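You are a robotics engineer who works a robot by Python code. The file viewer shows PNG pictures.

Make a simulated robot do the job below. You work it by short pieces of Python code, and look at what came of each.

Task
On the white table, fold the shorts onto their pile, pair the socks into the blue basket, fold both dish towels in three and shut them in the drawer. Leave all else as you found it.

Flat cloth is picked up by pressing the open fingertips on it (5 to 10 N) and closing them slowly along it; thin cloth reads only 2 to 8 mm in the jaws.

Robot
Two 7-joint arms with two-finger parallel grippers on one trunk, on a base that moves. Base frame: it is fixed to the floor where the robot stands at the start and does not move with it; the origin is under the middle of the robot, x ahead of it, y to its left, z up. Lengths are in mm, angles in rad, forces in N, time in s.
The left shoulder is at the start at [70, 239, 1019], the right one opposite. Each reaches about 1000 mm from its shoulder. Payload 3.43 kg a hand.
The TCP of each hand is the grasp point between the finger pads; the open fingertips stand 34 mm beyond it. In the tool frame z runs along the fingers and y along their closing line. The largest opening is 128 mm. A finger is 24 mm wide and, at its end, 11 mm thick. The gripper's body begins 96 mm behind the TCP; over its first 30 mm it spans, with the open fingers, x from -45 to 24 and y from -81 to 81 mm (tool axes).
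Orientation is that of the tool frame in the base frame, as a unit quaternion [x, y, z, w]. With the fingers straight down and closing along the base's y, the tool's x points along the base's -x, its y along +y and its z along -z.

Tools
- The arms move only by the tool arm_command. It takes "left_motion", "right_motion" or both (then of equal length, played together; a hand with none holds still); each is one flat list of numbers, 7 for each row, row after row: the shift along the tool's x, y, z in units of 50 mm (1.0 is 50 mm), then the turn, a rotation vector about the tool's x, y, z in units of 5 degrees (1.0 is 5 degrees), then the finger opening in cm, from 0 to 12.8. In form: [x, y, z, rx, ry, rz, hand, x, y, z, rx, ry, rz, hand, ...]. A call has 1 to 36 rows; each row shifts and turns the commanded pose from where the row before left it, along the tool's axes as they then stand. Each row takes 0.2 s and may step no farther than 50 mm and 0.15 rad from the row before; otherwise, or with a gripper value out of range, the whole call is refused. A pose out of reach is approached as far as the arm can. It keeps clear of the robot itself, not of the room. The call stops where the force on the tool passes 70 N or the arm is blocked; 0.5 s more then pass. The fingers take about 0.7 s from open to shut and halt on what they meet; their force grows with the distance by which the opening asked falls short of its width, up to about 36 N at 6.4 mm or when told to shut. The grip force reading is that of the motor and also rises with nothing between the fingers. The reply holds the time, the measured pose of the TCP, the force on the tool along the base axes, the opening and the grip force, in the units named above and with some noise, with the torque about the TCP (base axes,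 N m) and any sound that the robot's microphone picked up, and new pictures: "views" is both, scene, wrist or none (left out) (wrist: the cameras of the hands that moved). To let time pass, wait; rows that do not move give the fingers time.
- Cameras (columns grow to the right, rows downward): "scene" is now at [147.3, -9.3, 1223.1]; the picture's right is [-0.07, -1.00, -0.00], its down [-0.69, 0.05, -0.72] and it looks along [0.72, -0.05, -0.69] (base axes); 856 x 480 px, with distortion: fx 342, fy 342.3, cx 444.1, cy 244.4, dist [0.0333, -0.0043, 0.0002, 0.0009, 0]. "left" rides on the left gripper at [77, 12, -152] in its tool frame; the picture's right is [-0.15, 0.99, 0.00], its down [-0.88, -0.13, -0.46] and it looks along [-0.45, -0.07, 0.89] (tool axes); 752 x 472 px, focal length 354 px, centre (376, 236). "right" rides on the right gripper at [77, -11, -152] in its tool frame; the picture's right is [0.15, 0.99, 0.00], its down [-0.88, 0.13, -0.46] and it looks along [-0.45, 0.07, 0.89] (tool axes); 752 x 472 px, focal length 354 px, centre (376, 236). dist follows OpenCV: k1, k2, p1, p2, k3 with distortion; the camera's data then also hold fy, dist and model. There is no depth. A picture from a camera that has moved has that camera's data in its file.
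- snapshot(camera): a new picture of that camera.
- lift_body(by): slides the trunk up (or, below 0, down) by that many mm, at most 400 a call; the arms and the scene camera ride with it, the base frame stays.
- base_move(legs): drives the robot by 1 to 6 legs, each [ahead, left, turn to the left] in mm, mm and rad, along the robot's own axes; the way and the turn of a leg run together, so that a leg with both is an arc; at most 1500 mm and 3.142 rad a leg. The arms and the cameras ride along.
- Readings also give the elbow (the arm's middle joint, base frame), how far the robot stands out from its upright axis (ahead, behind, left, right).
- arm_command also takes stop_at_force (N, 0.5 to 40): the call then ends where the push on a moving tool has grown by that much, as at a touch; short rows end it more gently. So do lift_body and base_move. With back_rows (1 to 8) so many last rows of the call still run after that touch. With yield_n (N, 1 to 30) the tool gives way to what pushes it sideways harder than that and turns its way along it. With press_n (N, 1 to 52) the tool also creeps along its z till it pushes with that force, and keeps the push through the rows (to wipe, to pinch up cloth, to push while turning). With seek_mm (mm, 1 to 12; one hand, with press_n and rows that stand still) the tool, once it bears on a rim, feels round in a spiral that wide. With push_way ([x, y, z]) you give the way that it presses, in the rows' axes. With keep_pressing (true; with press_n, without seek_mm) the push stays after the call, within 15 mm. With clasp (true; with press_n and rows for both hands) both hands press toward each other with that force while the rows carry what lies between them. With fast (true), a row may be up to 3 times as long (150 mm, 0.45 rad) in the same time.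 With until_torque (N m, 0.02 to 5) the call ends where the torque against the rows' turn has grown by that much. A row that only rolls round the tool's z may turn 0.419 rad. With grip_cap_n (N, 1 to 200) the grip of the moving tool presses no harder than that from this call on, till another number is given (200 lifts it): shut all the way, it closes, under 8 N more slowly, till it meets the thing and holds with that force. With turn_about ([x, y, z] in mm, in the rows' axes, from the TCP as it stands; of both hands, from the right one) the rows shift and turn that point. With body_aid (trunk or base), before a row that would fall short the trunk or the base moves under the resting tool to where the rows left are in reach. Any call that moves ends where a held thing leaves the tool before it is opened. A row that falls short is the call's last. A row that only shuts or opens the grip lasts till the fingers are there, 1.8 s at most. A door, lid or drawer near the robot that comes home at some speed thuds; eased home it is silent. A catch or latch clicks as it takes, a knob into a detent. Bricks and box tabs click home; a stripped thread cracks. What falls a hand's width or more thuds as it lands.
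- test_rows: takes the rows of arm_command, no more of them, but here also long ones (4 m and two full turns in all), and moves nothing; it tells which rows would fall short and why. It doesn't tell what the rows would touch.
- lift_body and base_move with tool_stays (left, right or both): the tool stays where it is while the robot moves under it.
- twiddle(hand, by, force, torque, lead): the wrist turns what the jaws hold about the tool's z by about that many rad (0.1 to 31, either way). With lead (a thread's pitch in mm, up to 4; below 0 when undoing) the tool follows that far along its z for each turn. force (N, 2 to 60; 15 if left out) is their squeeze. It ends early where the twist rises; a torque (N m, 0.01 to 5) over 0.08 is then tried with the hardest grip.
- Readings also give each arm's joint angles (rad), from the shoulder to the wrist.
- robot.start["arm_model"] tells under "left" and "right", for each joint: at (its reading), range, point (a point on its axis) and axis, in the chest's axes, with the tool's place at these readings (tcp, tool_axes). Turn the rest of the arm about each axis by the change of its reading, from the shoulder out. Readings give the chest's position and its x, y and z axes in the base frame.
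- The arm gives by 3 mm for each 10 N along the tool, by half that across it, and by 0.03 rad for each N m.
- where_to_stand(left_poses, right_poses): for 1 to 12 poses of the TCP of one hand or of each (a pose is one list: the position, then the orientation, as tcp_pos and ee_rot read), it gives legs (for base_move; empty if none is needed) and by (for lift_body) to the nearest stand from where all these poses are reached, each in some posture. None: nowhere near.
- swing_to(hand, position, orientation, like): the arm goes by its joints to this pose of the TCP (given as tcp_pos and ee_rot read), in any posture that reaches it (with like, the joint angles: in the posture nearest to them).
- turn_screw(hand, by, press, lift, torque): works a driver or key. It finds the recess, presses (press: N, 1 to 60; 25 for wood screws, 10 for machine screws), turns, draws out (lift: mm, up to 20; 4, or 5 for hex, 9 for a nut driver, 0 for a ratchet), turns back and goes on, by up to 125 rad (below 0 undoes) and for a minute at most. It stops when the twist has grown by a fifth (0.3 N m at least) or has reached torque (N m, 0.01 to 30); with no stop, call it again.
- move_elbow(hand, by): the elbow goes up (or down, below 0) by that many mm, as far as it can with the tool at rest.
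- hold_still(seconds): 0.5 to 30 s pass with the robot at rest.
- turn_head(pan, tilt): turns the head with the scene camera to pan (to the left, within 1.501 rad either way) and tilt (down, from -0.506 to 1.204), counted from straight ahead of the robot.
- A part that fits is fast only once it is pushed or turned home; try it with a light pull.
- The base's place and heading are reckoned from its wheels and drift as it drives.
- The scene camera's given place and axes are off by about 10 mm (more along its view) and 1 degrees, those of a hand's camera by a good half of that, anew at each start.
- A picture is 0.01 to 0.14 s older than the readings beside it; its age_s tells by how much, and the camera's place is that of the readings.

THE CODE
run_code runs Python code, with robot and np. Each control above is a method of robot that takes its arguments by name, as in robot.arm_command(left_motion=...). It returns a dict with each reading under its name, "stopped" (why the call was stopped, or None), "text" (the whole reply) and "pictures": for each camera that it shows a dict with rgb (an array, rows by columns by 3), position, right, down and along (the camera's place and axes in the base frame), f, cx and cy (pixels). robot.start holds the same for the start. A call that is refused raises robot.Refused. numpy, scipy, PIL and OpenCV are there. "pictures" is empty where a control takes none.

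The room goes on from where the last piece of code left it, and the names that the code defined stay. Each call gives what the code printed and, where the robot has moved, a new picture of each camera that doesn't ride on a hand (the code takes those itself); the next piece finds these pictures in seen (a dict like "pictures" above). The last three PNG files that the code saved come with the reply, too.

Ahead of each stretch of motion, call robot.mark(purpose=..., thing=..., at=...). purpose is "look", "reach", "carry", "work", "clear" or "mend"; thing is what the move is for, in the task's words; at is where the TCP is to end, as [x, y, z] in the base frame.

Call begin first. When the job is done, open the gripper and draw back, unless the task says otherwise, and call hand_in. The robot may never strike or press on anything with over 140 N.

Request:
begin()

```text
The code runs in /workdir/runs/start0.
t: 0.0
left_tcp_pos: [520.4, -34.7, 836.8]
left_ee_rot: [0.001, 1.0, 0.002, -0.001]
left_wrist_force: [0.0, 0.0, 0.0]
left_wrist_torque: [0.0, 0.0, 0.0]
left_opening: 128.0
left_grip_force: 0.0
left_joint angles: [1.588, 0.22, -1.438, 1.817, 1.62, -1.7, 1.6]
left_elbow: [495.0, 301.0, 1030.0]
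right_tcp_pos: [382.1, -469.3, 901.4]
right_ee_rot: [0.0, 1.0, 0.001, 0.0]
right_wrist_force: [0.0, 0.0, 0.0]
right_wrist_torque: [0.0, 0.0, 0.0]
right_opening: 128.0
right_grip_force: 0.1
right_joint angles: [2.524, 1.501, -2.178, 2.236, -1.311, 1.803, -2.396]
right_elbow: [118.0, -665.0, 1054.0]
trunk travel left (down, up): [-499.0, 441.0]
robot x, y, heading: [1.5, -3.1, 0.004]
stands out: [580.0, 300.0, 360.0, 740.0]
chest position: [3.4, -2.0, 1018.2]
chest axes: [[1.0, 0.0, -0.0033], [0.0, 1.0, 0.0019], [0.0033, -0.0019, 1.0]]
head pan, tilt: [-0.075, 0.757]
at 0 s; pictures: scene
```

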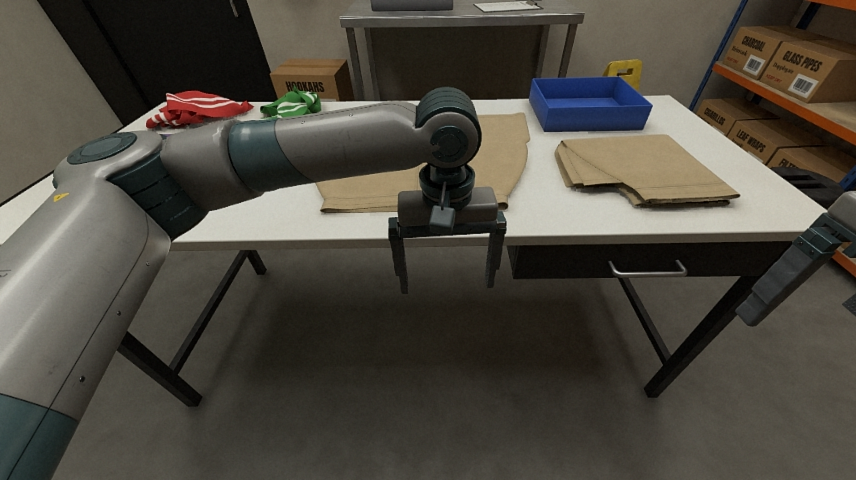

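```python
import numpy as np, cv2, json, time
from PIL import Image
print(robot.start.keys())
for k,v in robot.start.items():
    if k not in ('pictures','text'):
        print(k, v)
print({k:(v if k!='rgb' else v.shape) for k,v in robot.start['pictures']['scene'].items()})
print([m for m in dir(robot) if not m.startswith('_')])
for c in ['scene','left','right']:
    r=robot.snapshot(camera=c)
    p=r['pictures'][c]
    im=Image.fromarray(p['rgb'])
    im.resize((im.width*2,im.height*2),Image.LANCZOS).save(f'{c}0.png')
    print(r['text'])
```

```text
dict_keys(['stopped', 'text', 't', 'left_tcp_pos', 'left_ee_rot', 'left_wrist_force', 'left_wrist_torque', 'left_opening', 'left_grip_force', 'left_joint angles', 'left_elbow', 'right_tcp_pos', 'right_ee_rot', 'right_wrist_force', 'right_wrist_torque', 'right_opening', 'right_grip_force', 'right_joint angles', 'right_elbow', 'trunk travel left (down, up)', 'robot x, y, heading', 'stands out', 'chest position', 'chest axes', 'head pan, tilt', 'pictures', 'arm_model'])
stopped None
t 0.0
left_tcp_pos [520.4, -34.7, 836.8]
left_ee_rot [0.001, 1.0, 0.002, -0.001]
left_wrist_force [0.0, 0.0, 0.0]
left_wrist_torque [0.0, 0.0, 0.0]
left_opening 128.0
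left_grip_force 0.0
left_joint angles [1.588, 0.22, -1.438, 1.817, 1.62, -1.7, 1.6]
left_elbow [495.0, 301.0, 1030.0]
right_tcp_pos [382.1, -469.3, 901.4]
right_ee_rot [0.0, 1.0, 0.001, 0.0]
right_wrist_force [0.0, 0.0, 0.0]
right_wrist_torque [0.0, 0.0, 0.0]
right_opening 128.0
right_grip_force 0.1
right_joint angles [2.524, 1.501, -2.178, 2.236, -1.311, 1.803, -2.396]
right_elbow [118.0, -665.0, 1054.0]
trunk travel left (down, up) [-499.0, 441.0]
robot x, y, heading [1.5, -3.1, 0.004]
stands out [580.0, 300.0, 360.0, 740.0]
chest position [3.4, -2.0, 1018.2]
chest axes [[1.0, 0.0, -0.0033], [0.0, 1.0, 0.0019], [0.0033, -0.0019, 1.0]]
head pan, tilt [-0.075, 0.757]
arm_model {'left': {'at': [1.58842, 0.21974, -1.43833, 1.81689, 1.61967, -1.69943, 1.59959], 'range': [[-1.15192, 2.96706], [-0.40143, 2.56563], [-2.56563, 2.56563], [0.03491, 2.51327], [-2.86234, 2.86234], [-2.00713, 2.00713], [-3.00197, 3.00197]], 'point': [[66.6, 165.2, 0.3], [66.6, 241.4, 0.1], [192.0, 269.4, 2.7], [491.6, 303.2, 13.2], [520.8, 195.7, 28.9], [513.8, -31.2, 58.5], [514.0, -31.2, 3.5]], 'axis': [[0.0, -1.0, 0.0019], [-0.0209, 0.0019, 0.9998], [-0.9757, -0.218, -0.02], [0.0495, -0.1308, -0.9902], [0.0309, 0.9911, -0.1294], [-0.9995, 0.0306, -0.0046], [-0.0046, 0.0012, 1.0]], 'slides': [False, False, False, False, False, False, False], 'tcp': [514.9, -31.5, -177.5], 'tool_axes': [[-1.0, 0.0017, -0.0046], [0.0017, 1.0, -0.0012], [0.0046, -0.0012, -1.0]]}, 'right': {'at': [2.52392, 1.50151, -2.17747, 2.23507, -1.31074, 1.80275, -2.39686], 'range': [[-1.15192, 2.96706], [-0.40143, 2.56563], [-2.56563, 2.56563], [0.03491, 2.51327], [-2.86234, 2.86234], [-2.00713, 2.00713], [-3.00197, 3.00197]], 'point': [[66.6, -161.3, 0.9], [66.6, -237.5, 1.0], [71.8, -365.7, 8.6], [114.4, -662.9, 37.2], [211.2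, -616.3, 70.6], [374.7, -465.1, 123.8], [375.0, -465.3, 68.8]], 'axis': [[0.0, -1.0, 0.0019], [0.8172, -0.0011, -0.5764], [0.0399, -0.9975, 0.0585], [-0.3434, 0.0413, 0.9383], [0.7142, 0.6603, 0.2323], [-0.6777, 0.7353, -0.0063], [0.0062, -0.003, -1.0]], 'slides': [False, False, False, False, False, False, False], 'tcp': [376.1, -465.8, -112.2], 'tool_axes': [[-1.0, 0.0, -0.0062], [0.0, 1.0, -0.003], [0.0062, -0.003, -1.0]]}}
{'position': array([ 147.3,   -9.3, 1223.1]), 'right': array([-0.0749, -0.9972, -0.0017]), 'down': array([-0.687 ,  0.0528, -0.7247]), 'along': array([ 0.7227, -0.0531, -0.6891]), 'f': 342.0, 'cx': 444.1, 'cy': 244.4, 'fy': 342.3, 'dist': array([ 0.0333, -0.0043,  0.0002,  0.0009,  0.    ]), 'model': 'radial', 'age_s': 0.052, 'rgb': (480, 856, 3)}
['Refused', 'start']
taken
taken
taken
at 0 s; pictures: scene0.png, left0.png, right0.png
```

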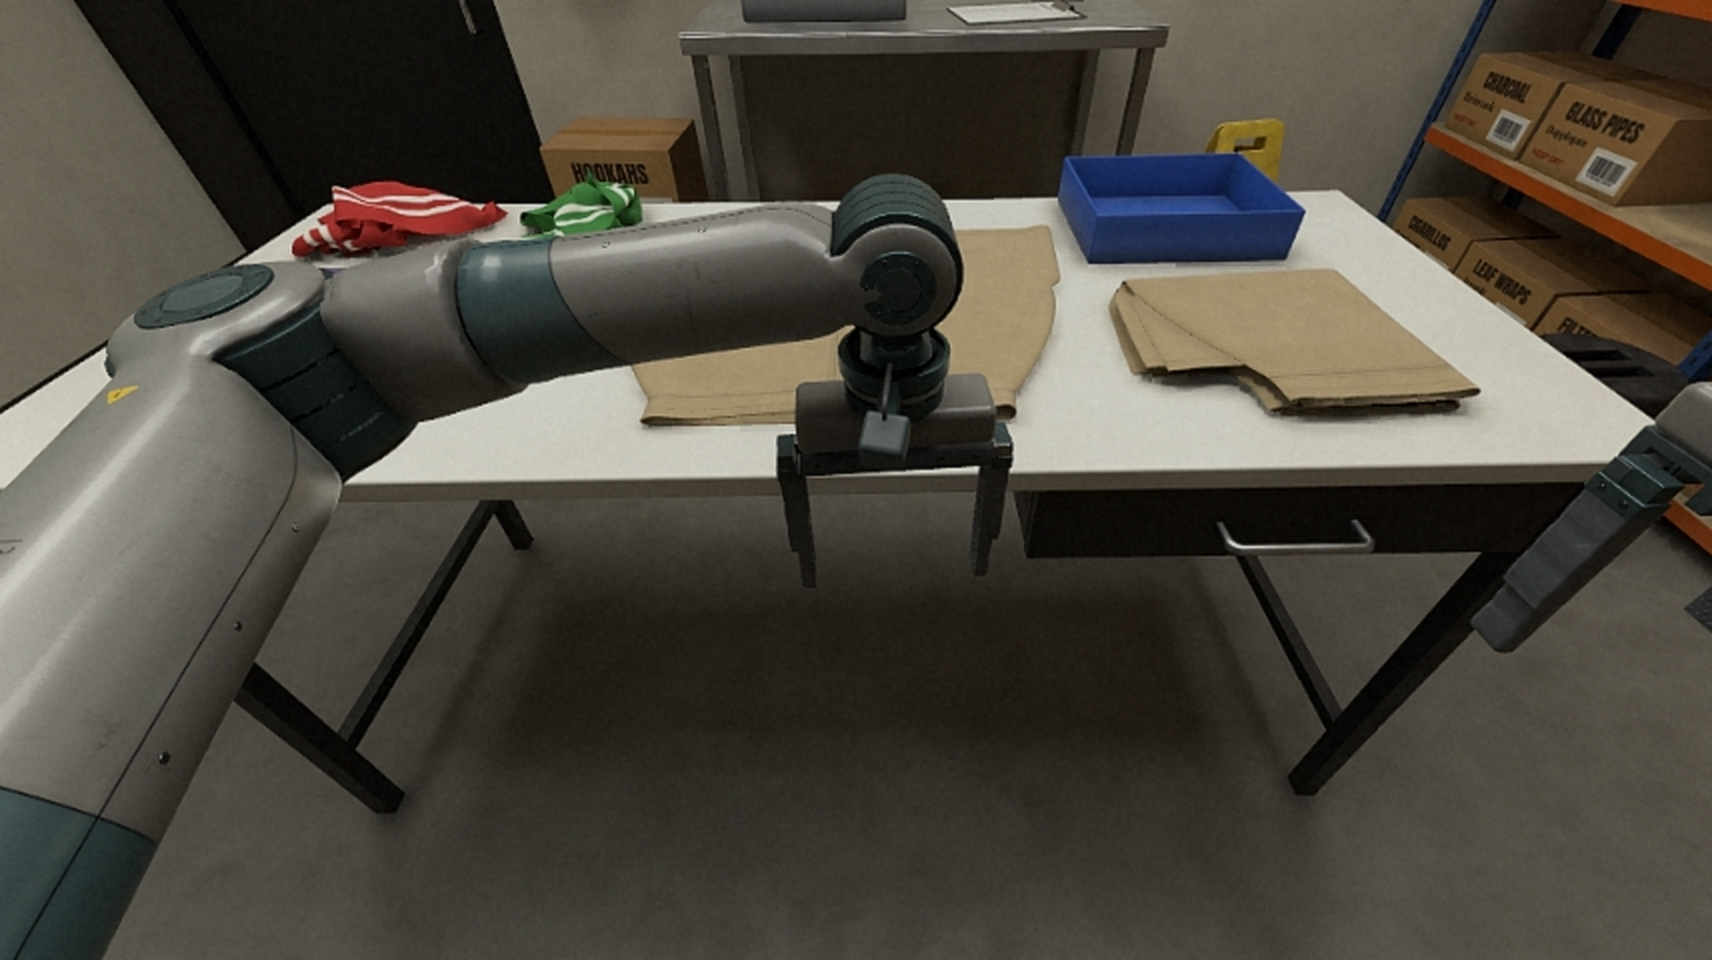

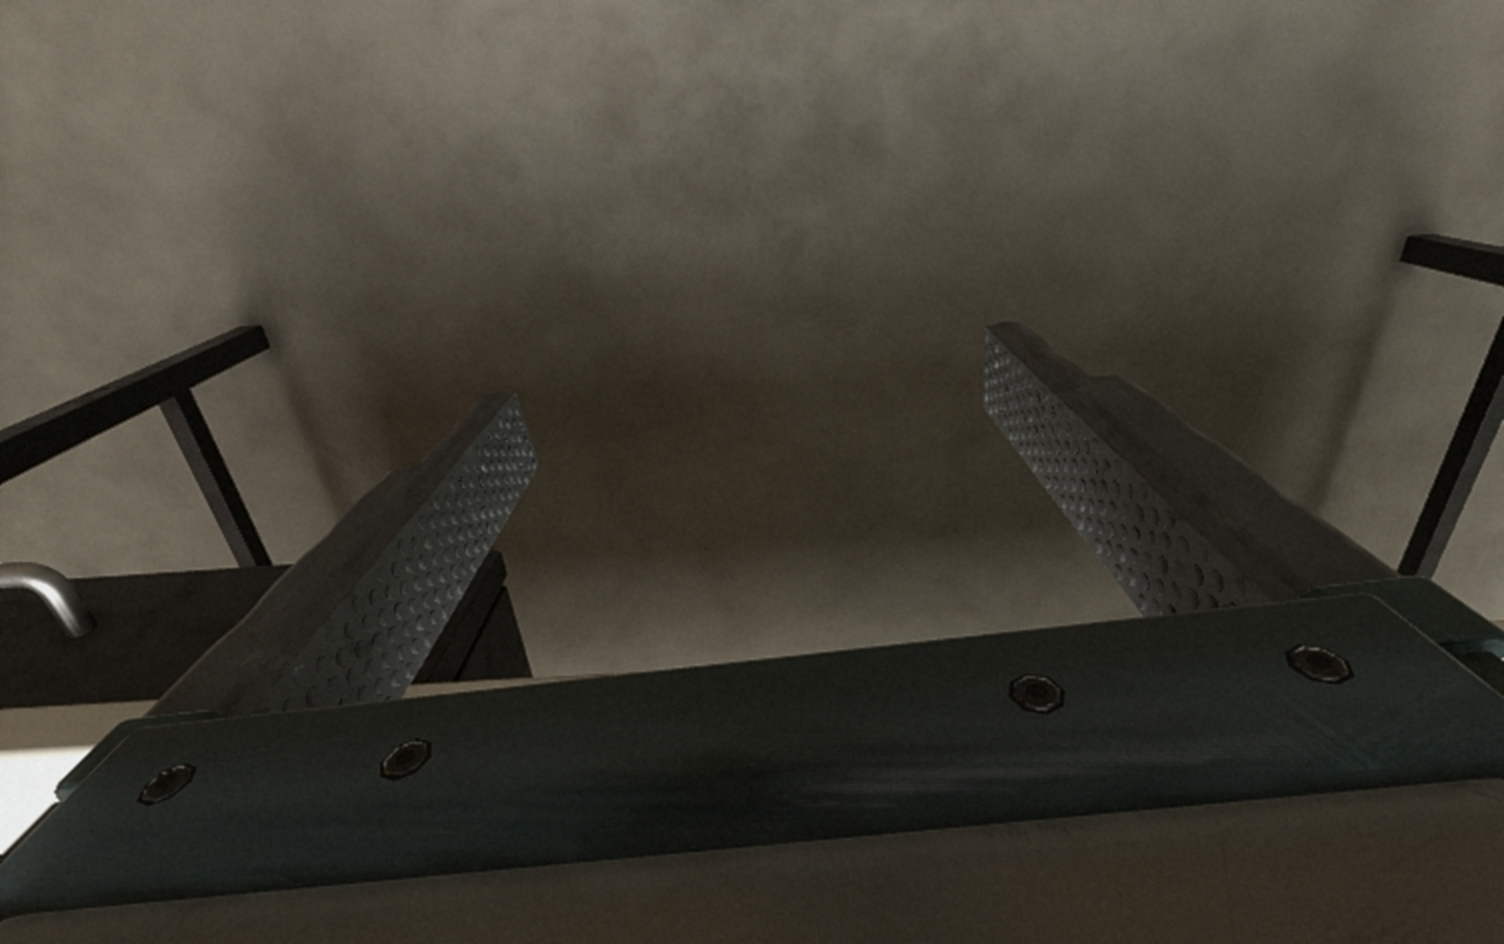

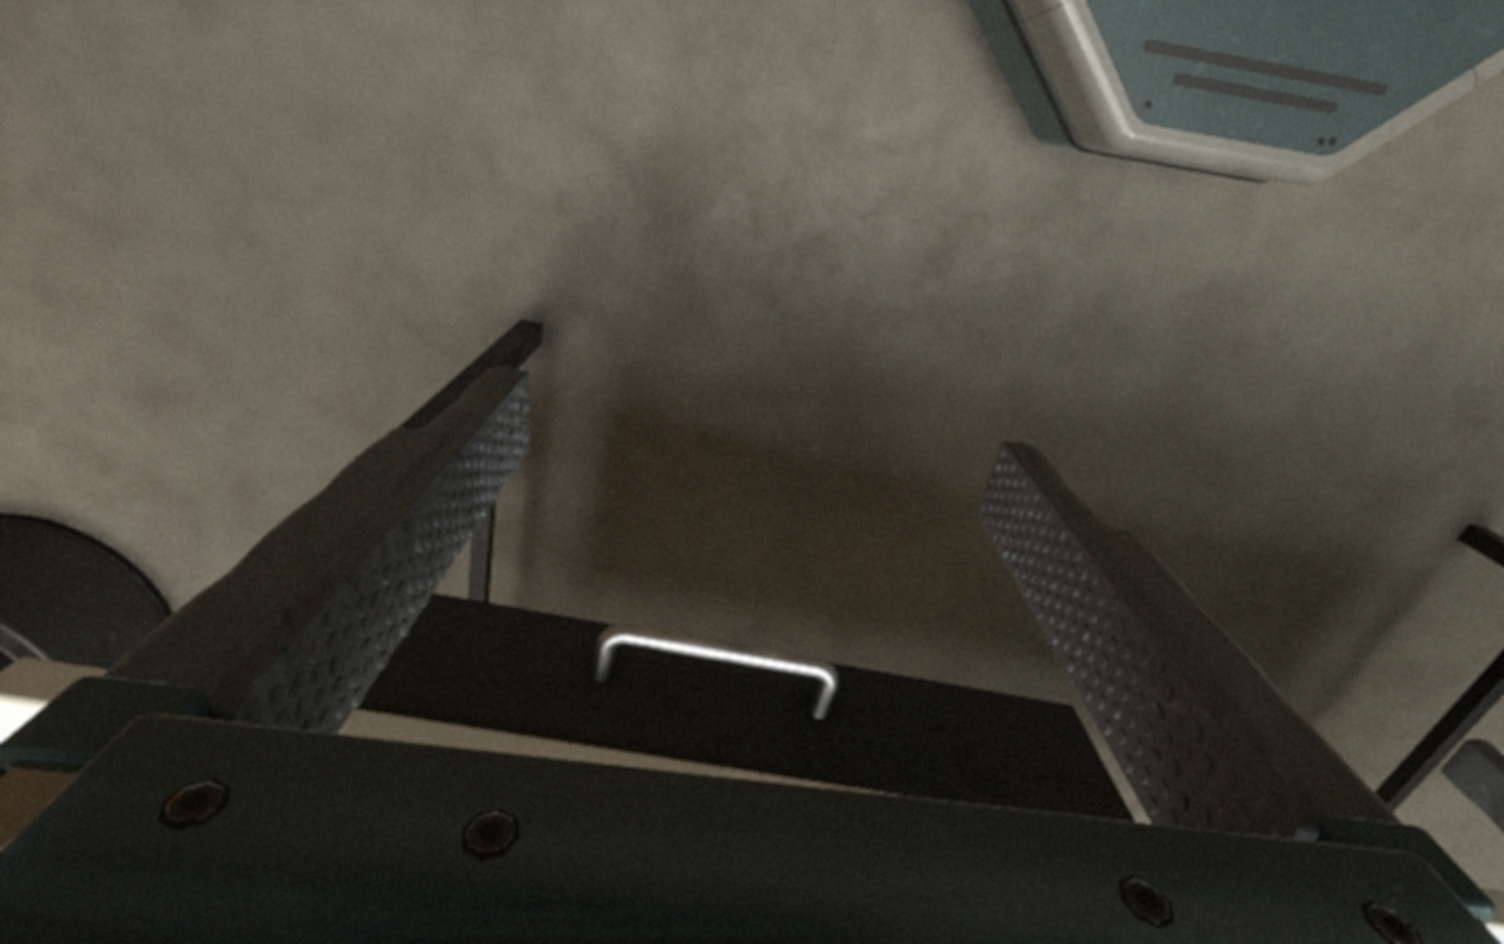

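```python
from scipy.spatial.transform import Rotation as Rot, Slerp
def camK(p):
    return np.array([[p['f'],0,p['cx']],[0,p.get('fy',p['f']),p['cy']],[0,0,1.]]), np.array(p.get('dist',np.zeros(5)),float)
def camR(p):
    R=np.array([p['right'],p['down'],p['along']],float).T
    u,s,vt=np.linalg.svd(R); return u@vt
def ray(p,uv):
    K,d=camK(p)
    n=cv2.undistortPoints(np.array(uv,float).reshape(-1,1,2),K,d).reshape(-1,2)
    v=np.c_[n,np.ones(len(n))]@camR(p).T
    return v/np.linalg.norm(v,axis=1,keepdims=True)
def onz(p,uv,z):
    v=ray(p,uv); o=np.array(p['position'],float)
    t=(z-o[2])/v[:,2]
    out=o+v*t[:,None]
    return out if np.ndim(uv)>1 else out[0]
def proj(p,X):
    K,d=camK(p); R=camR(p)
    Xc=(np.array(X,float).reshape(-1,3)-np.array(p['position']))@R
    uv,_=cv2.projectPoints(Xc,np.zeros(3),np.zeros(3),K,d)
    return uv.reshape(-1,2)
def tri(obs):
    A=np.zeros((3,3));b=np.zeros(3)
    for p,uv in obs:
        v=ray(p,uv)[0];o=np.array(p['position'])
        M=np.eye(3)-np.outer(v,v);A+=M;b+=M@o
    X=np.linalg.solve(A,b)
    res=[np.linalg.norm((np.eye(3)-np.outer(ray(p,uv)[0],ray(p,uv)[0]))@(X-np.array(p['position']))) for p,uv in obs]
    return X.round(1),np.round(res,1)
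def snap(c):
    return robot.snapshot(camera=c)['pictures'][c]
def save(p,name,s=2,crop=None):
    im=Image.fromarray(p['rgb'] if isinstance(p,dict) else p)
    if crop: im=im.crop(crop)
    im.resize((int(im.width*s),int(im.height*s)),Image.LANCZOS).save(name)
S0=snap('scene');L0=snap('left');R0=snap('right')
for p in (L0,R0): print({k:v for k,v in p.items() if k!='rgb'})
# handle ends (where it meets the front)
print(tri([(S0,(1221/2,523/2)),(R0,(820/2,716/2))]))
print(tri([(S0,(1356/2,521/2)),(R0,(602/2,680/2))]))
print(tri([(S0,(1300/2,549/2)),(R0,(720/2,655/2))]))
print('drawer bottom left',tri([(S0,(1028/2,557/2)),(R0,(1073/2,706/2)),(L0,(497/2,552/2))]))
print('leg', onz(S0,(1300/2,795/2),0), onz(S0,(388/2,813/2),0))
for z in (720,750,780):
    print(z,onz(S0,[(171,243),(500,237),(825,231),(669,95),(165,102)],z).round())
```

```text
{'position': array([443.3, -23.4, 989.5]), 'right': array([0.1481, 0.989 , 0.0026]), 'down': array([ 0.8814, -0.1332,  0.4532]), 'along': array([ 0.4486, -0.0648, -0.8914]), 'f': 353.5, 'cx': 376.0, 'cy': 236.0, 'age_s': 0.047}
{'position': array([ 304.9, -480.9, 1054.2]), 'right': array([-0.1464,  0.9892,  0.0014]), 'down': array([0.881 , 0.1297, 0.455 ]), 'along': array([ 0.45  ,  0.0678, -0.8905]), 'f': 353.5, 'cx': 376.0, 'cy': 236.0, 'age_s': 0.027}
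(array([ 621.6, -387.7,  718.7]), array([15.4, 15.4]))
(array([ 613.8, -524.6,  717.7]), array([14.4, 14.4]))
(array([ 588.9, -455.6,  710.2]), array([15.6, 15.6]))
drawer bottom left (array([ 635.8, -194.8,  665.7]), array([15.9, 17.6,  3.1]))
leg [ 604.22239097 -760.28586952    0.        ] [694.18284413 810.55033492   0.        ]
720 [[ 724.  527.  720.]
 [ 689. -171.  720.]
 [ 654. -864.  720.]
 [1431. -961.  720.]
 [1508.  916.  720.]]
750 [[ 689.  495.  750.]
 [ 657. -162.  750.]
 [ 624. -813.  750.]
 [1354. -904.  750.]
 [1427.  861.  750.]]
780 [[ 655.  463.  780.]
 [ 624. -152.  780.]
 [ 594. -762.  780.]
 [1277. -848.  780.]
 [1346.  805.  780.]]
at 0 s; pictures: none, as the robot has not moved
```

```python
ST=dict(robot.start)
def upd(r):
    for k,v in r.items():
        if k not in('pictures','text'): ST[k]=v
    return r
def pose(h):
    return np.array(ST[h+'_tcp_pos'],float), Rot.from_quat(ST[h+'_ee_rot'])
DOWN=Rot.from_quat([0,1,0,0])
def ori(yaw=0,pitch=0,roll=0):
    # yaw about base z (deg); pitch>0 : fingertips lean forward (+x of yawed frame); roll>0: fingertips lean to +y of yawed frame
    return Rot.from_euler('z',yaw,degrees=True)*Rot.from_euler('y',-pitch,degrees=True)*Rot.from_euler('x',roll,degrees=True)*DOWN
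def rows_from(p0,R0,poses):
    rows=[];p=np.array(p0,float);R=R0
    for q,Q,g in poses:
        d=R.inv().apply(np.array(q,float)-p)/50
        w=np.degrees((R.inv()*Q).as_rotvec())/5
        rows+= [*map(float,d),*map(float,w),float(np.clip(g/10,0,12.8))]
        p=np.array(q,float);R=Q
    return rows
def seg(p0,R0,g0,p1,R1,g1,n=None,step=45,ang=0.13,ease=False):
    p0=np.array(p0,float);p1=np.array(p1,float)
    if n is None:
        n=int(max(1,np.ceil(np.linalg.norm(p1-p0)/step),np.ceil((R0.inv()*R1).magnitude()/ang)))
    w=(R0.inv()*R1).as_rotvec()
    out=[]
    for i in range(1,n+1):
        t=i/n
        out.append((p0+(p1-p0)*t,R0*Rot.from_rotvec(w*t),g0+(g1-g0)*t))
    return out
def brief(r,hs=('left','right')):
    print('t',r.get('t'),'stopped:',r.get('stopped'))
    for h in hs:
        if h+'_tcp_pos' in r:
            Rr=Rot.from_quat(r[h+'_ee_rot'])
            print(' ',h,r[h+'_tcp_pos'],'zdir',Rr.apply([0,0,1]).round(2),'ydir',Rr.apply([0,1,0]).round(2),'F',r[h+'_wrist_force'],'open',r[h+'_opening'],'gf',r[h+'_grip_force'],'elb',r[h+'_elbow'])
p,R=pose('left')
P=seg(p,R,128,[390,480,900],ori(0),128)
rows=rows_from(p,R,P)
print(robot.test_rows(left_motion=rows)['text'])
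robot.mark(purpose='look',thing='white table',at=[390,480,900])
r=upd(robot.arm_command(left_motion=rows,views='none'));print(r['text'])
r=upd(robot.lift_body(by=250));print(r['text'])
S1=snap('scene');save(S1,'s1.png')
```

```text
every row is in reach
t: 3.8
left_tcp_pos: [388.8, 481.4, 899.7]
left_ee_rot: [0.001, 1.0, 0.001, -0.002]
left_wrist_force: [0.4, 0.4, -0.2]
left_wrist_torque: [-0.07, 0.08, 0.0]
left_opening: 128.0
left_grip_force: 0.0
left_joint angles: [1.574, 1.513, -1.201, 2.19, 1.794, -1.874, 0.71]
left_elbow: [125.0, 665.0, 1030.0]
right_tcp_pos: [382.1, -468.2, 901.7]
right_ee_rot: [0.0, 1.0, 0.0, -0.001]
right_wrist_force: [0.2, 0.1, -0.6]
right_wrist_torque: [-0.01, 0.05, 0.0]
right_opening: 128.0
right_grip_force: 0.1
right_joint angles: [2.522, 1.499, -2.18, 2.229, -1.311, 1.801, -2.402]
right_elbow: [118.0, -665.0, 1054.0]
left joints allow a turn about the tool's z of: [3.665, -2.269]
trunk travel left (down, up): [-499.0, 441.0]
robot x, y, heading: [1.5, -3.1, 0.004]
stands out: [440.0, 300.0, 740.0, 740.0]
chest position: [2.0, 0.0, 1017.5]
chest axes: [[1.0, 0.0001, -0.002], [-0.0001, 1.0, 0.0], [0.002, 0.0, 1.0]]
head pan, tilt: [-0.075, 0.757]
t: 7.4
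left_tcp_pos: [389.2, 481.1, 1148.9]
left_ee_rot: [0.001, 1.0, 0.001, -0.002]
left_wrist_force: [-0.3, 0.7, -0.2]
left_wrist_torque: [-0.11, -0.05, -0.01]
left_opening: 128.0
left_grip_force: 0.0
left_joint angles: [1.719, 1.515, -1.349, 2.19, 1.799, -1.868, 0.709]
left_elbow: [124.0, 665.0, 1282.0]
right_tcp_pos: [382.5, -468.0, 1150.8]
right_ee_rot: [0.0, 1.0, 0.001, -0.001]
right_wrist_force: [0.4, 0.4, -0.6]
right_wrist_torque: [-0.07, 0.07, 0.0]
right_opening: 128.0
right_grip_force: 0.1
right_joint angles: [2.555, 1.497, -2.213, 2.229, -1.307, 1.798, -2.402]
right_elbow: [118.0, -665.0, 1303.0]
trunk travel left (down, up): [-749.0, 191.0]
robot x, y, heading: [1.5, -3.1, 0.004]
stands out: [440.0, 300.0, 740.0, 740.0]
chest position: [2.5, -0.0, 1265.9]
chest axes: [[1.0, 0.0, -0.002], [0.0, 1.0, 0.0], [0.002, 0.0, 1.0]]
head pan, tilt: [-0.075, 0.757]
at 7 s; pictures: scene, s1.png
```

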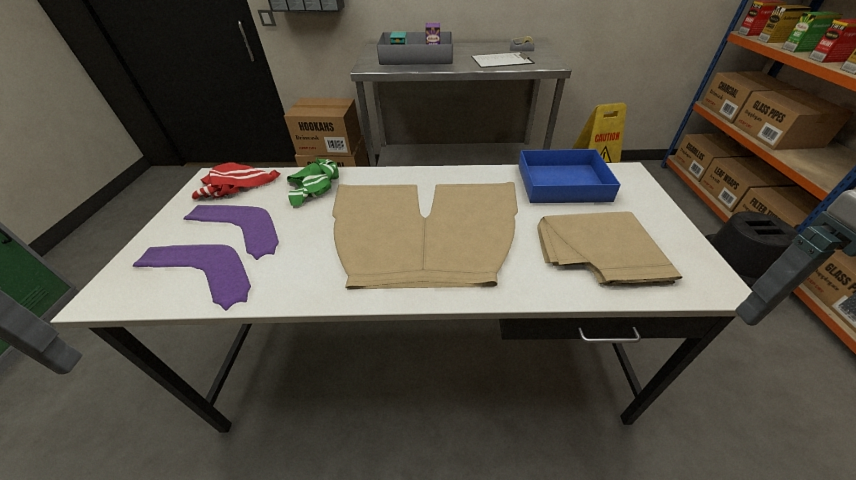

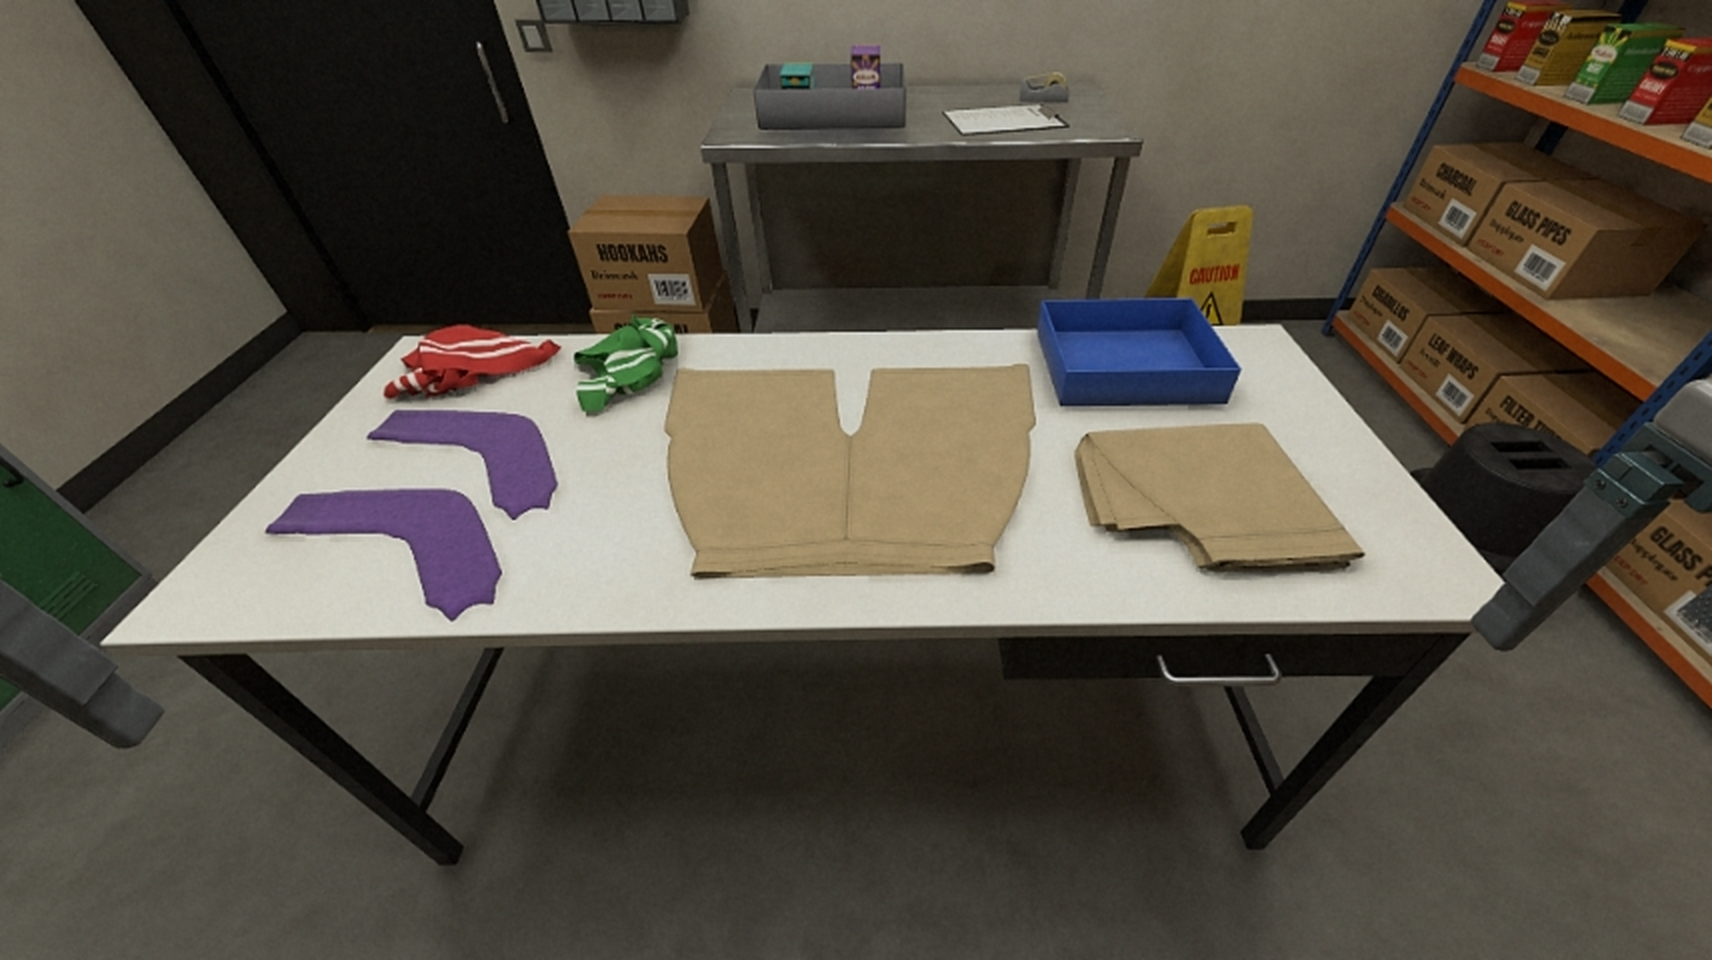

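```python
print({k:v for k,v in S1.items() if k!='rgb'})
prs={'far right corner':((1338,191),(1281,325)),'basket near-left bottom':((1089,262),(1062,405)),'basket near right bottom':((1286,259),(1229,402)),
'basket near-left top':((1097,215),(1066,372)),'basket near right top':((1304,210),(1240,369)),'basket far-left top':((1064,157),(1041,301)),
'shorts wl':((642,423),(692,575)),'pile near right':((1479,391),(1363,555)),'pile far right':((1336,270),(1261,423)),'handle l':((1221,523),(1160,657)),'handle r':((1356,521),(1267,655)),'drawer bl':((1028,557),(1004,678)),'leg':((1300,795),(1255,849))}
for k,(a,b) in prs.items():
    print(k,tri([(S0,np.array(a)/2),(S1,np.array(b)/2)]))
def topdown(p,z,x0,x1,y0,y1,res=1.0,grid=100,name=None):
    xs=np.arange(x1,x0,-res);ys=np.arange(y1,y0,-res)
    Y,X=np.meshgrid(ys,xs)
    P=np.c_[X.ravel(),Y.ravel(),np.full(X.size,z)]
    Xc=(P-np.array(p['position']))@camR(p)
    K,d=camK(p)
    zz=np.maximum(Xc[:,2],1e-3)
    a=Xc[:,0]/zz;b=Xc[:,1]/zz;r2=a*a+b*b
    f=1+d[0]*r2+d[1]*r2**2
    u=K[0,0]*(a*f+2*d[2]*a*b+d[3]*(r2+2*a*a))+K[0,2];v=K[1,1]*(b*f+d[2]*(r2+2*b*b)+2*d[3]*a*b)+K[1,2]
    bad=(Xc[:,2]<1)|(r2>4);u[bad]=-10
    im=cv2.remap(np.ascontiguousarray(p['rgb']),u.reshape(X.shape).astype(np.float32),v.reshape(X.shape).astype(np.float32),cv2.INTER_CUBIC)
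    if grid:
        ov=im.copy()
        for x in np.arange(np.ceil(x0/grid)*grid,x1,grid):
            j=int(round((x1-x)/res));cv2.line(ov,(0,j),(im.shape[1],j),(0,160,255),1)
        for y in np.arange(np.ceil(y0/grid)*grid,y1,grid):
            i=int(round((y1-y)/res));cv2.line(ov,(i,0),(i,im.shape[0]),(0,160,255),1)
        im=cv2.addWeighted(im,0.7,ov,0.3,0)
        for x in np.arange(np.ceil(x0/grid)*grid,x1,grid):
            j=int(round((x1-x)/res));cv2.putText(im,str(int(x)),(2,j-2),0,0.45,(255,60,0),1,cv2.LINE_AA)
        for y in np.arange(np.ceil(y0/grid)*grid,y1,grid):
            i=int(round((y1-y)/res));cv2.putText(im,str(int(y)),(i+2,13),0,0.45,(255,60,0),1,cv2.LINE_AA)
    if name: Image.fromarray(im).save(name)
    return im
topdown(S1,760,550,1450,-950,950,1.1,name='td.png');
save(S1,'c1.png',6,(520,190,700,300))
```

```text
{'position': array([ 146.2,   -7. , 1471. ]), 'right': array([-7.490e-02, -9.972e-01,  1.000e-04]), 'down': array([-0.6861,  0.0514, -0.7257]), 'along': array([ 0.7237, -0.0545, -0.688 ]), 'f': 342.0, 'cx': 444.1, 'cy': 244.4, 'fy': 342.3, 'dist': array([ 0.0333, -0.0043,  0.0002,  0.0009,  0.    ]), 'model': 'radial', 'age_s': 0.042}
far right corner (array([1283. , -855.5,  775.7]), array([2.4, 2.4]))
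basket near-left bottom (array([1053.5, -364.9,  781.9]), array([2.4, 2.4]))
basket near right bottom (array([1049. , -650.1,  775. ]), array([2.3, 2.3]))
basket near-left top (array([1050.1, -359.5,  849.7]), array([1.3, 1.3]))
basket near right top (array([1035.9, -636.1,  850. ]), array([1.9, 1.9]))
basket far-left top (array([1287.7, -376.5,  846.1]), array([0.8, 0.8]))
shorts wl (array([728.8, 203.6, 781.8]), array([0.7, 0.7]))
pile near right (array([ 680.2, -647.1,  806.8]), array([1.3, 1.3]))
pile far right (array([ 947.9, -647.4,  807.8]), array([0.9, 0.9]))
handle l (array([ 617. , -393.7,  699.8]), array([1.5, 1.5]))
handle r (array([ 611.1, -532.9,  698.5]), array([0.6, 0.6]))
drawer bl (array([ 631.8, -200.3,  645.7]), array([0.5, 0.5]))
leg (array([ 629. , -808.6,  -74.9]), array([4., 4.]))
at 7 s; pictures: td.png, c1.png
```

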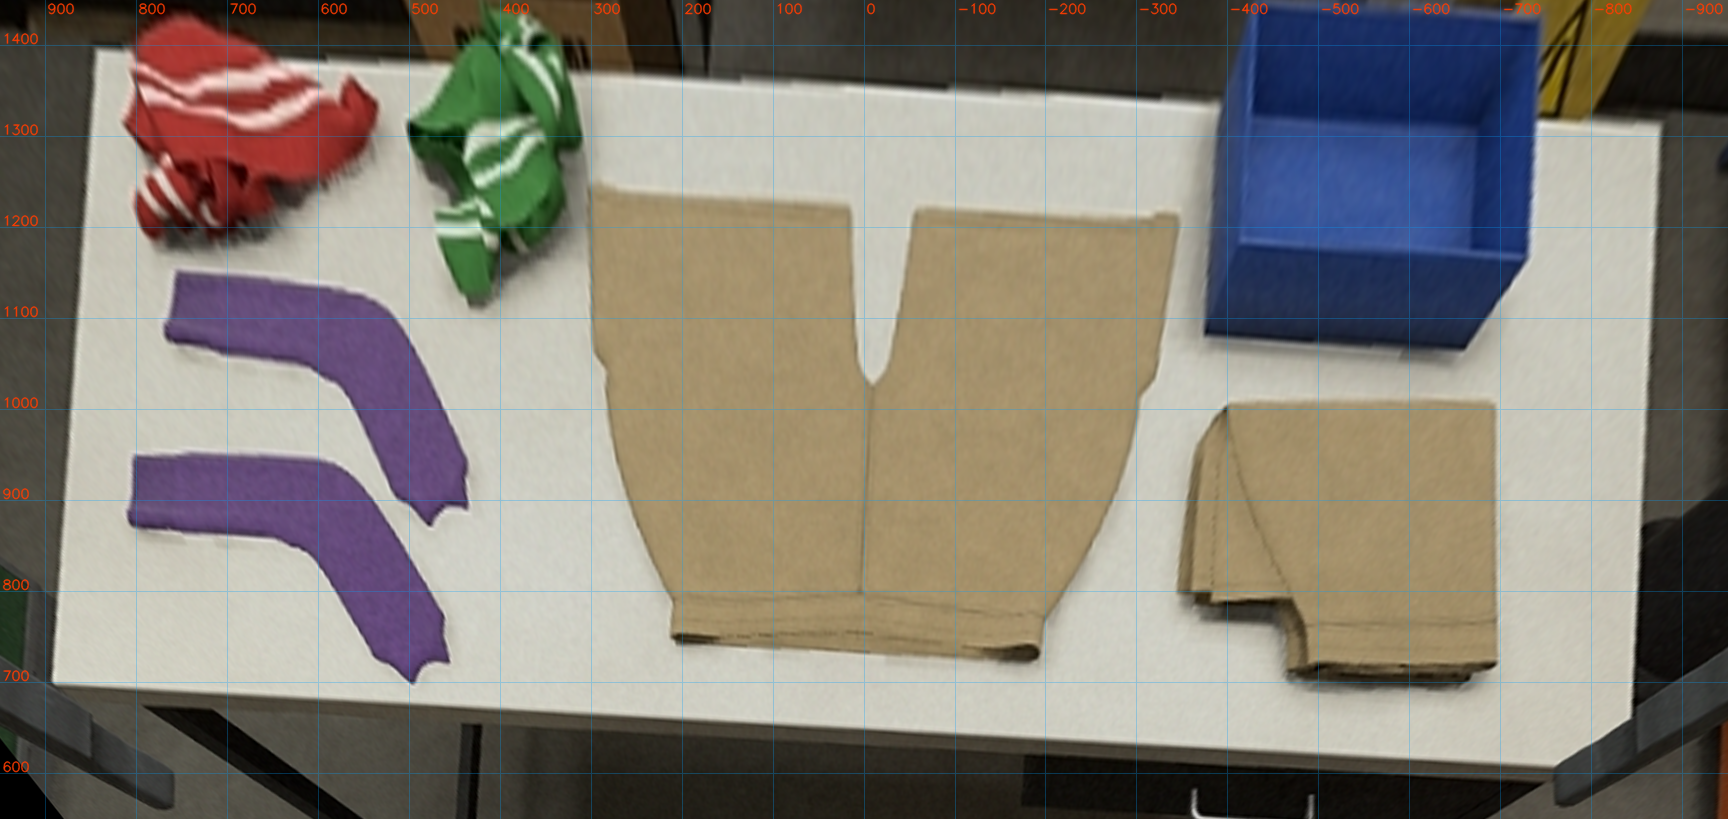

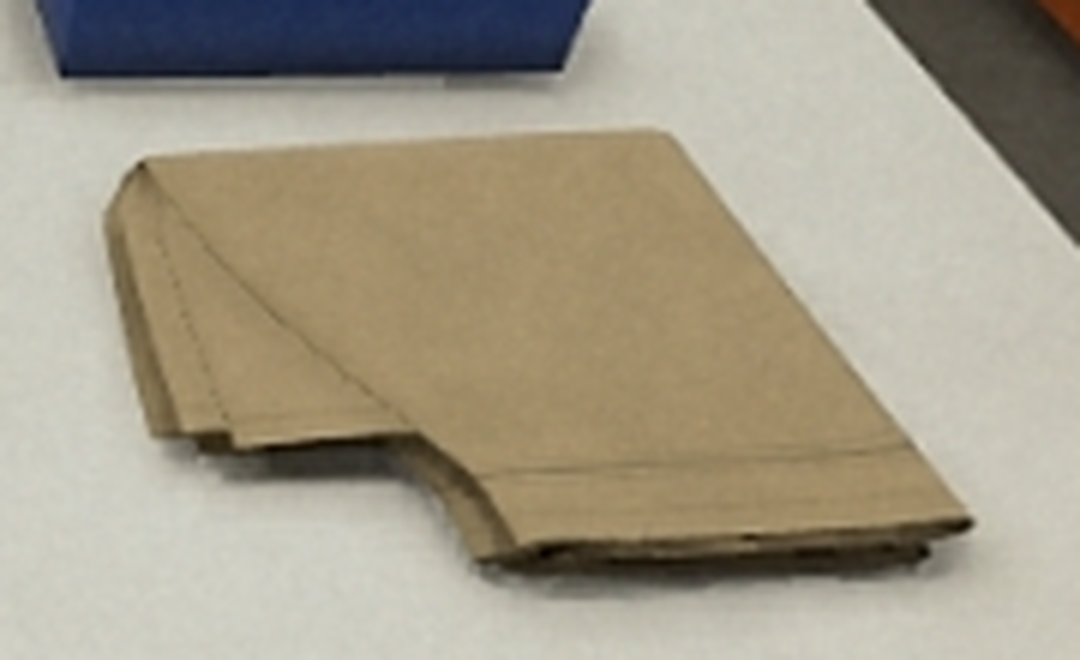

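```python
robot.mark(purpose='look',thing='shorts and table edge',at=ST['right_tcp_pos'])
r=upd(robot.turn_head(pan=0,tilt=1.1))
S2=r['pictures']['scene'];print({k:v for k,v in S2.items() if k!='rgb'})
g=np.clip((S2['rgb']/255.)**0.7*255,0,255).astype(np.uint8)
save(g,'s2.png')
```

```text
{'position': array([1.2310e+02, 1.0000e-01, 1.4428e+03]), 'right': array([ 9.e-04, -1.e+00,  0.e+00]), 'down': array([-8.909e-01, -8.000e-04, -4.543e-01]), 'along': array([ 4.543e-01,  4.000e-04, -8.909e-01]), 'f': 342.0, 'cx': 444.1, 'cy': 244.4, 'fy': 342.3, 'dist': array([ 0.0333, -0.0043,  0.0002,  0.0009,  0.    ]), 'model': 'radial', 'age_s': 0.041}
at 9 s; pictures: scene, s2.png
```

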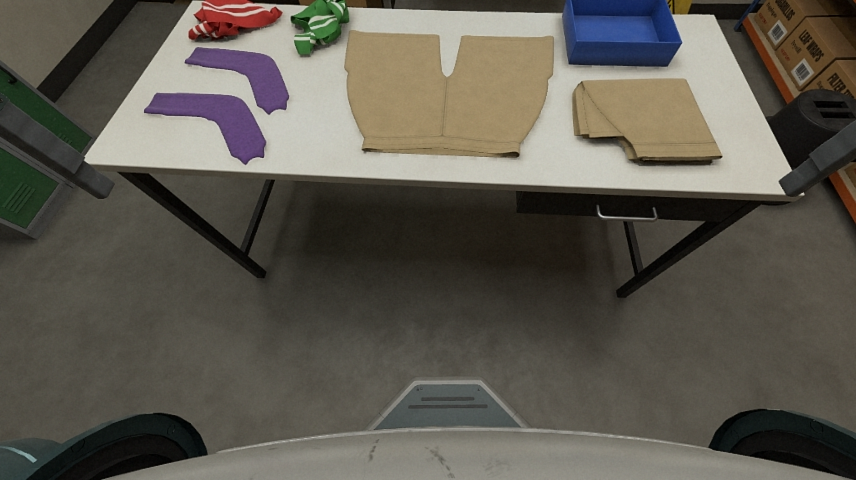

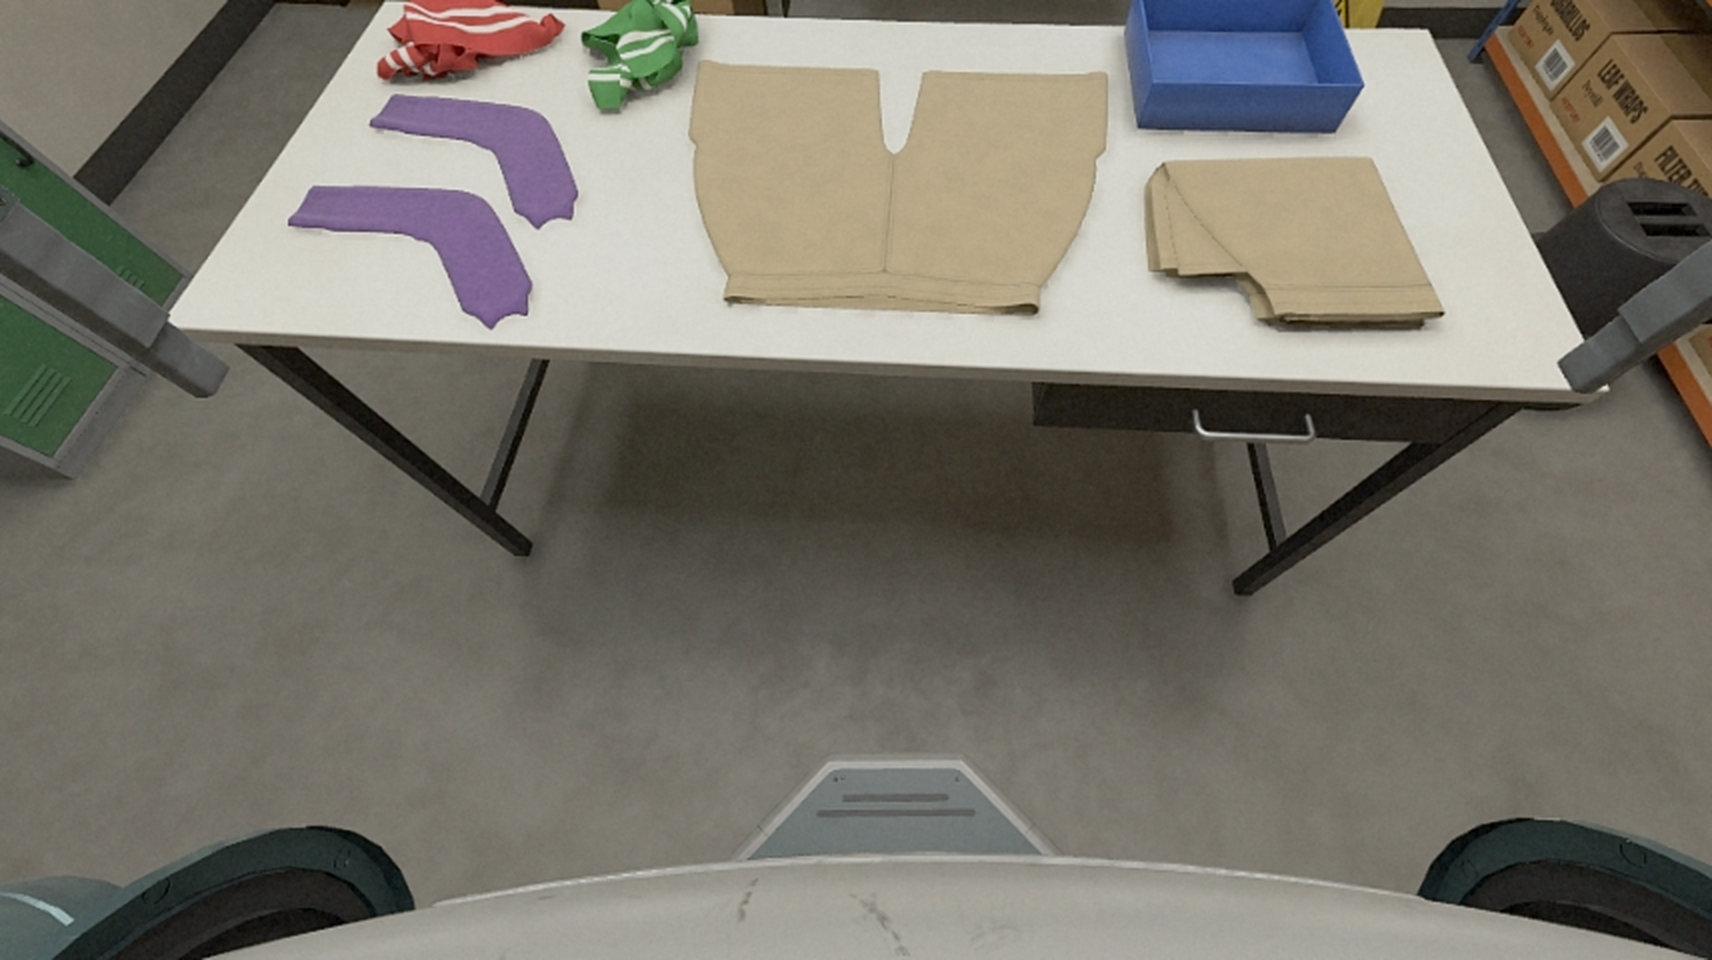

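```python
from scipy.optimize import least_squares
AM=robot.start['arm_model']
def fk(h,q):
    m=AM[h];R=np.eye(3);t=np.zeros(3);pts=[]
    for i in range(7):
        a=np.array(m['axis'][i]);a=a/np.linalg.norm(a);c=np.array(m['point'][i])
        pts.append(R@c+t)
        Ri=cv2.Rodrigues(a*(q[i]-m['at'][i]))[0]
        t=R@(c-Ri@c)+t;R=R@Ri
    return R@np.array(m['tcp'])+t,R@np.array(m['tool_axes']).T,np.array(pts)
def chestT(base,zc):
    return cv2.Rodrigues(np.array([0,0,base[2]],float))[0],np.array([base[0],base[1],zc],float)
def ik(h,p,Q,base,zc,q0=None,w=0.02):
    Rc,tc=chestT(base,zc)
    pc=Rc.T@(np.array(p,float)-tc);Qc=Rc.T@Q.as_matrix()
    rg=np.array(AM[h]['range']);lo=rg[:,0]+0.04;hi=rg[:,1]-0.04
    lo[3]=0.25
    q0=np.clip(np.array(q0 if q0 is not None else ST[h+'_joint angles']),lo+1e-3,hi-1e-3)
    def f(q):
        a,B,_=fk(h,q)
        return np.r_[(a-pc)/100,cv2.Rodrigues(B@Qc.T)[0].ravel()*3,w*(q-q0)]
    s=least_squares(f,q0,bounds=(lo,hi))
    a,B,pts=fk(h,s.x)
    return s.x,np.linalg.norm(a-pc),np.degrees(np.linalg.norm(cv2.Rodrigues(B@Qc.T)[0])),pts@Rc.T+tc
for h in ('left','right'):
    a,B,pts=fk(h,ST[h+'_joint angles']);print(h,a+ST['chest position'],ST[h+'_tcp_pos'],pts[3]+ST['chest position'])
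print(tri([(S0,(642/2,423/2)),(S1,(692/2,575/2)),(S2,(725/2,301/2))]))
print('table corners',onz(S2,np.array([(167,320),(1608,391),(1428,29),(387,2)])/2,775).round())
print('table corners',onz(S1,np.array([(102,645),(1281,325),(405,337)])/2,775).round())
topdown(S2,779,620,1300,-720,400,0.7,grid=50,name='td.png');
```

```text
left [ 386.20055054  482.94016103 1151.06286579] [389.2, 481.1, 1149.5] [ 123.17885107  667.41011336 1280.78046552]
right [ 379.9165547  -466.07248234 1154.79558169] [382.6, -468.0, 1151.5] [ 117.55747078 -662.62571367 1305.50235353]
(array([725.7, 203.7, 783.4]), array([0.6, 2.1, 2.7]))
table corners [[ 693.  876.  775.]
 [ 590. -821.  775.]
 [1286. -858.  775.]
 [1364.  829.  775.]]
table corners [[ 684.  868.  775.]
 [1283. -858.  775.]
 [1363.  819.  775.]]
at 9 s; pictures: td.png
```

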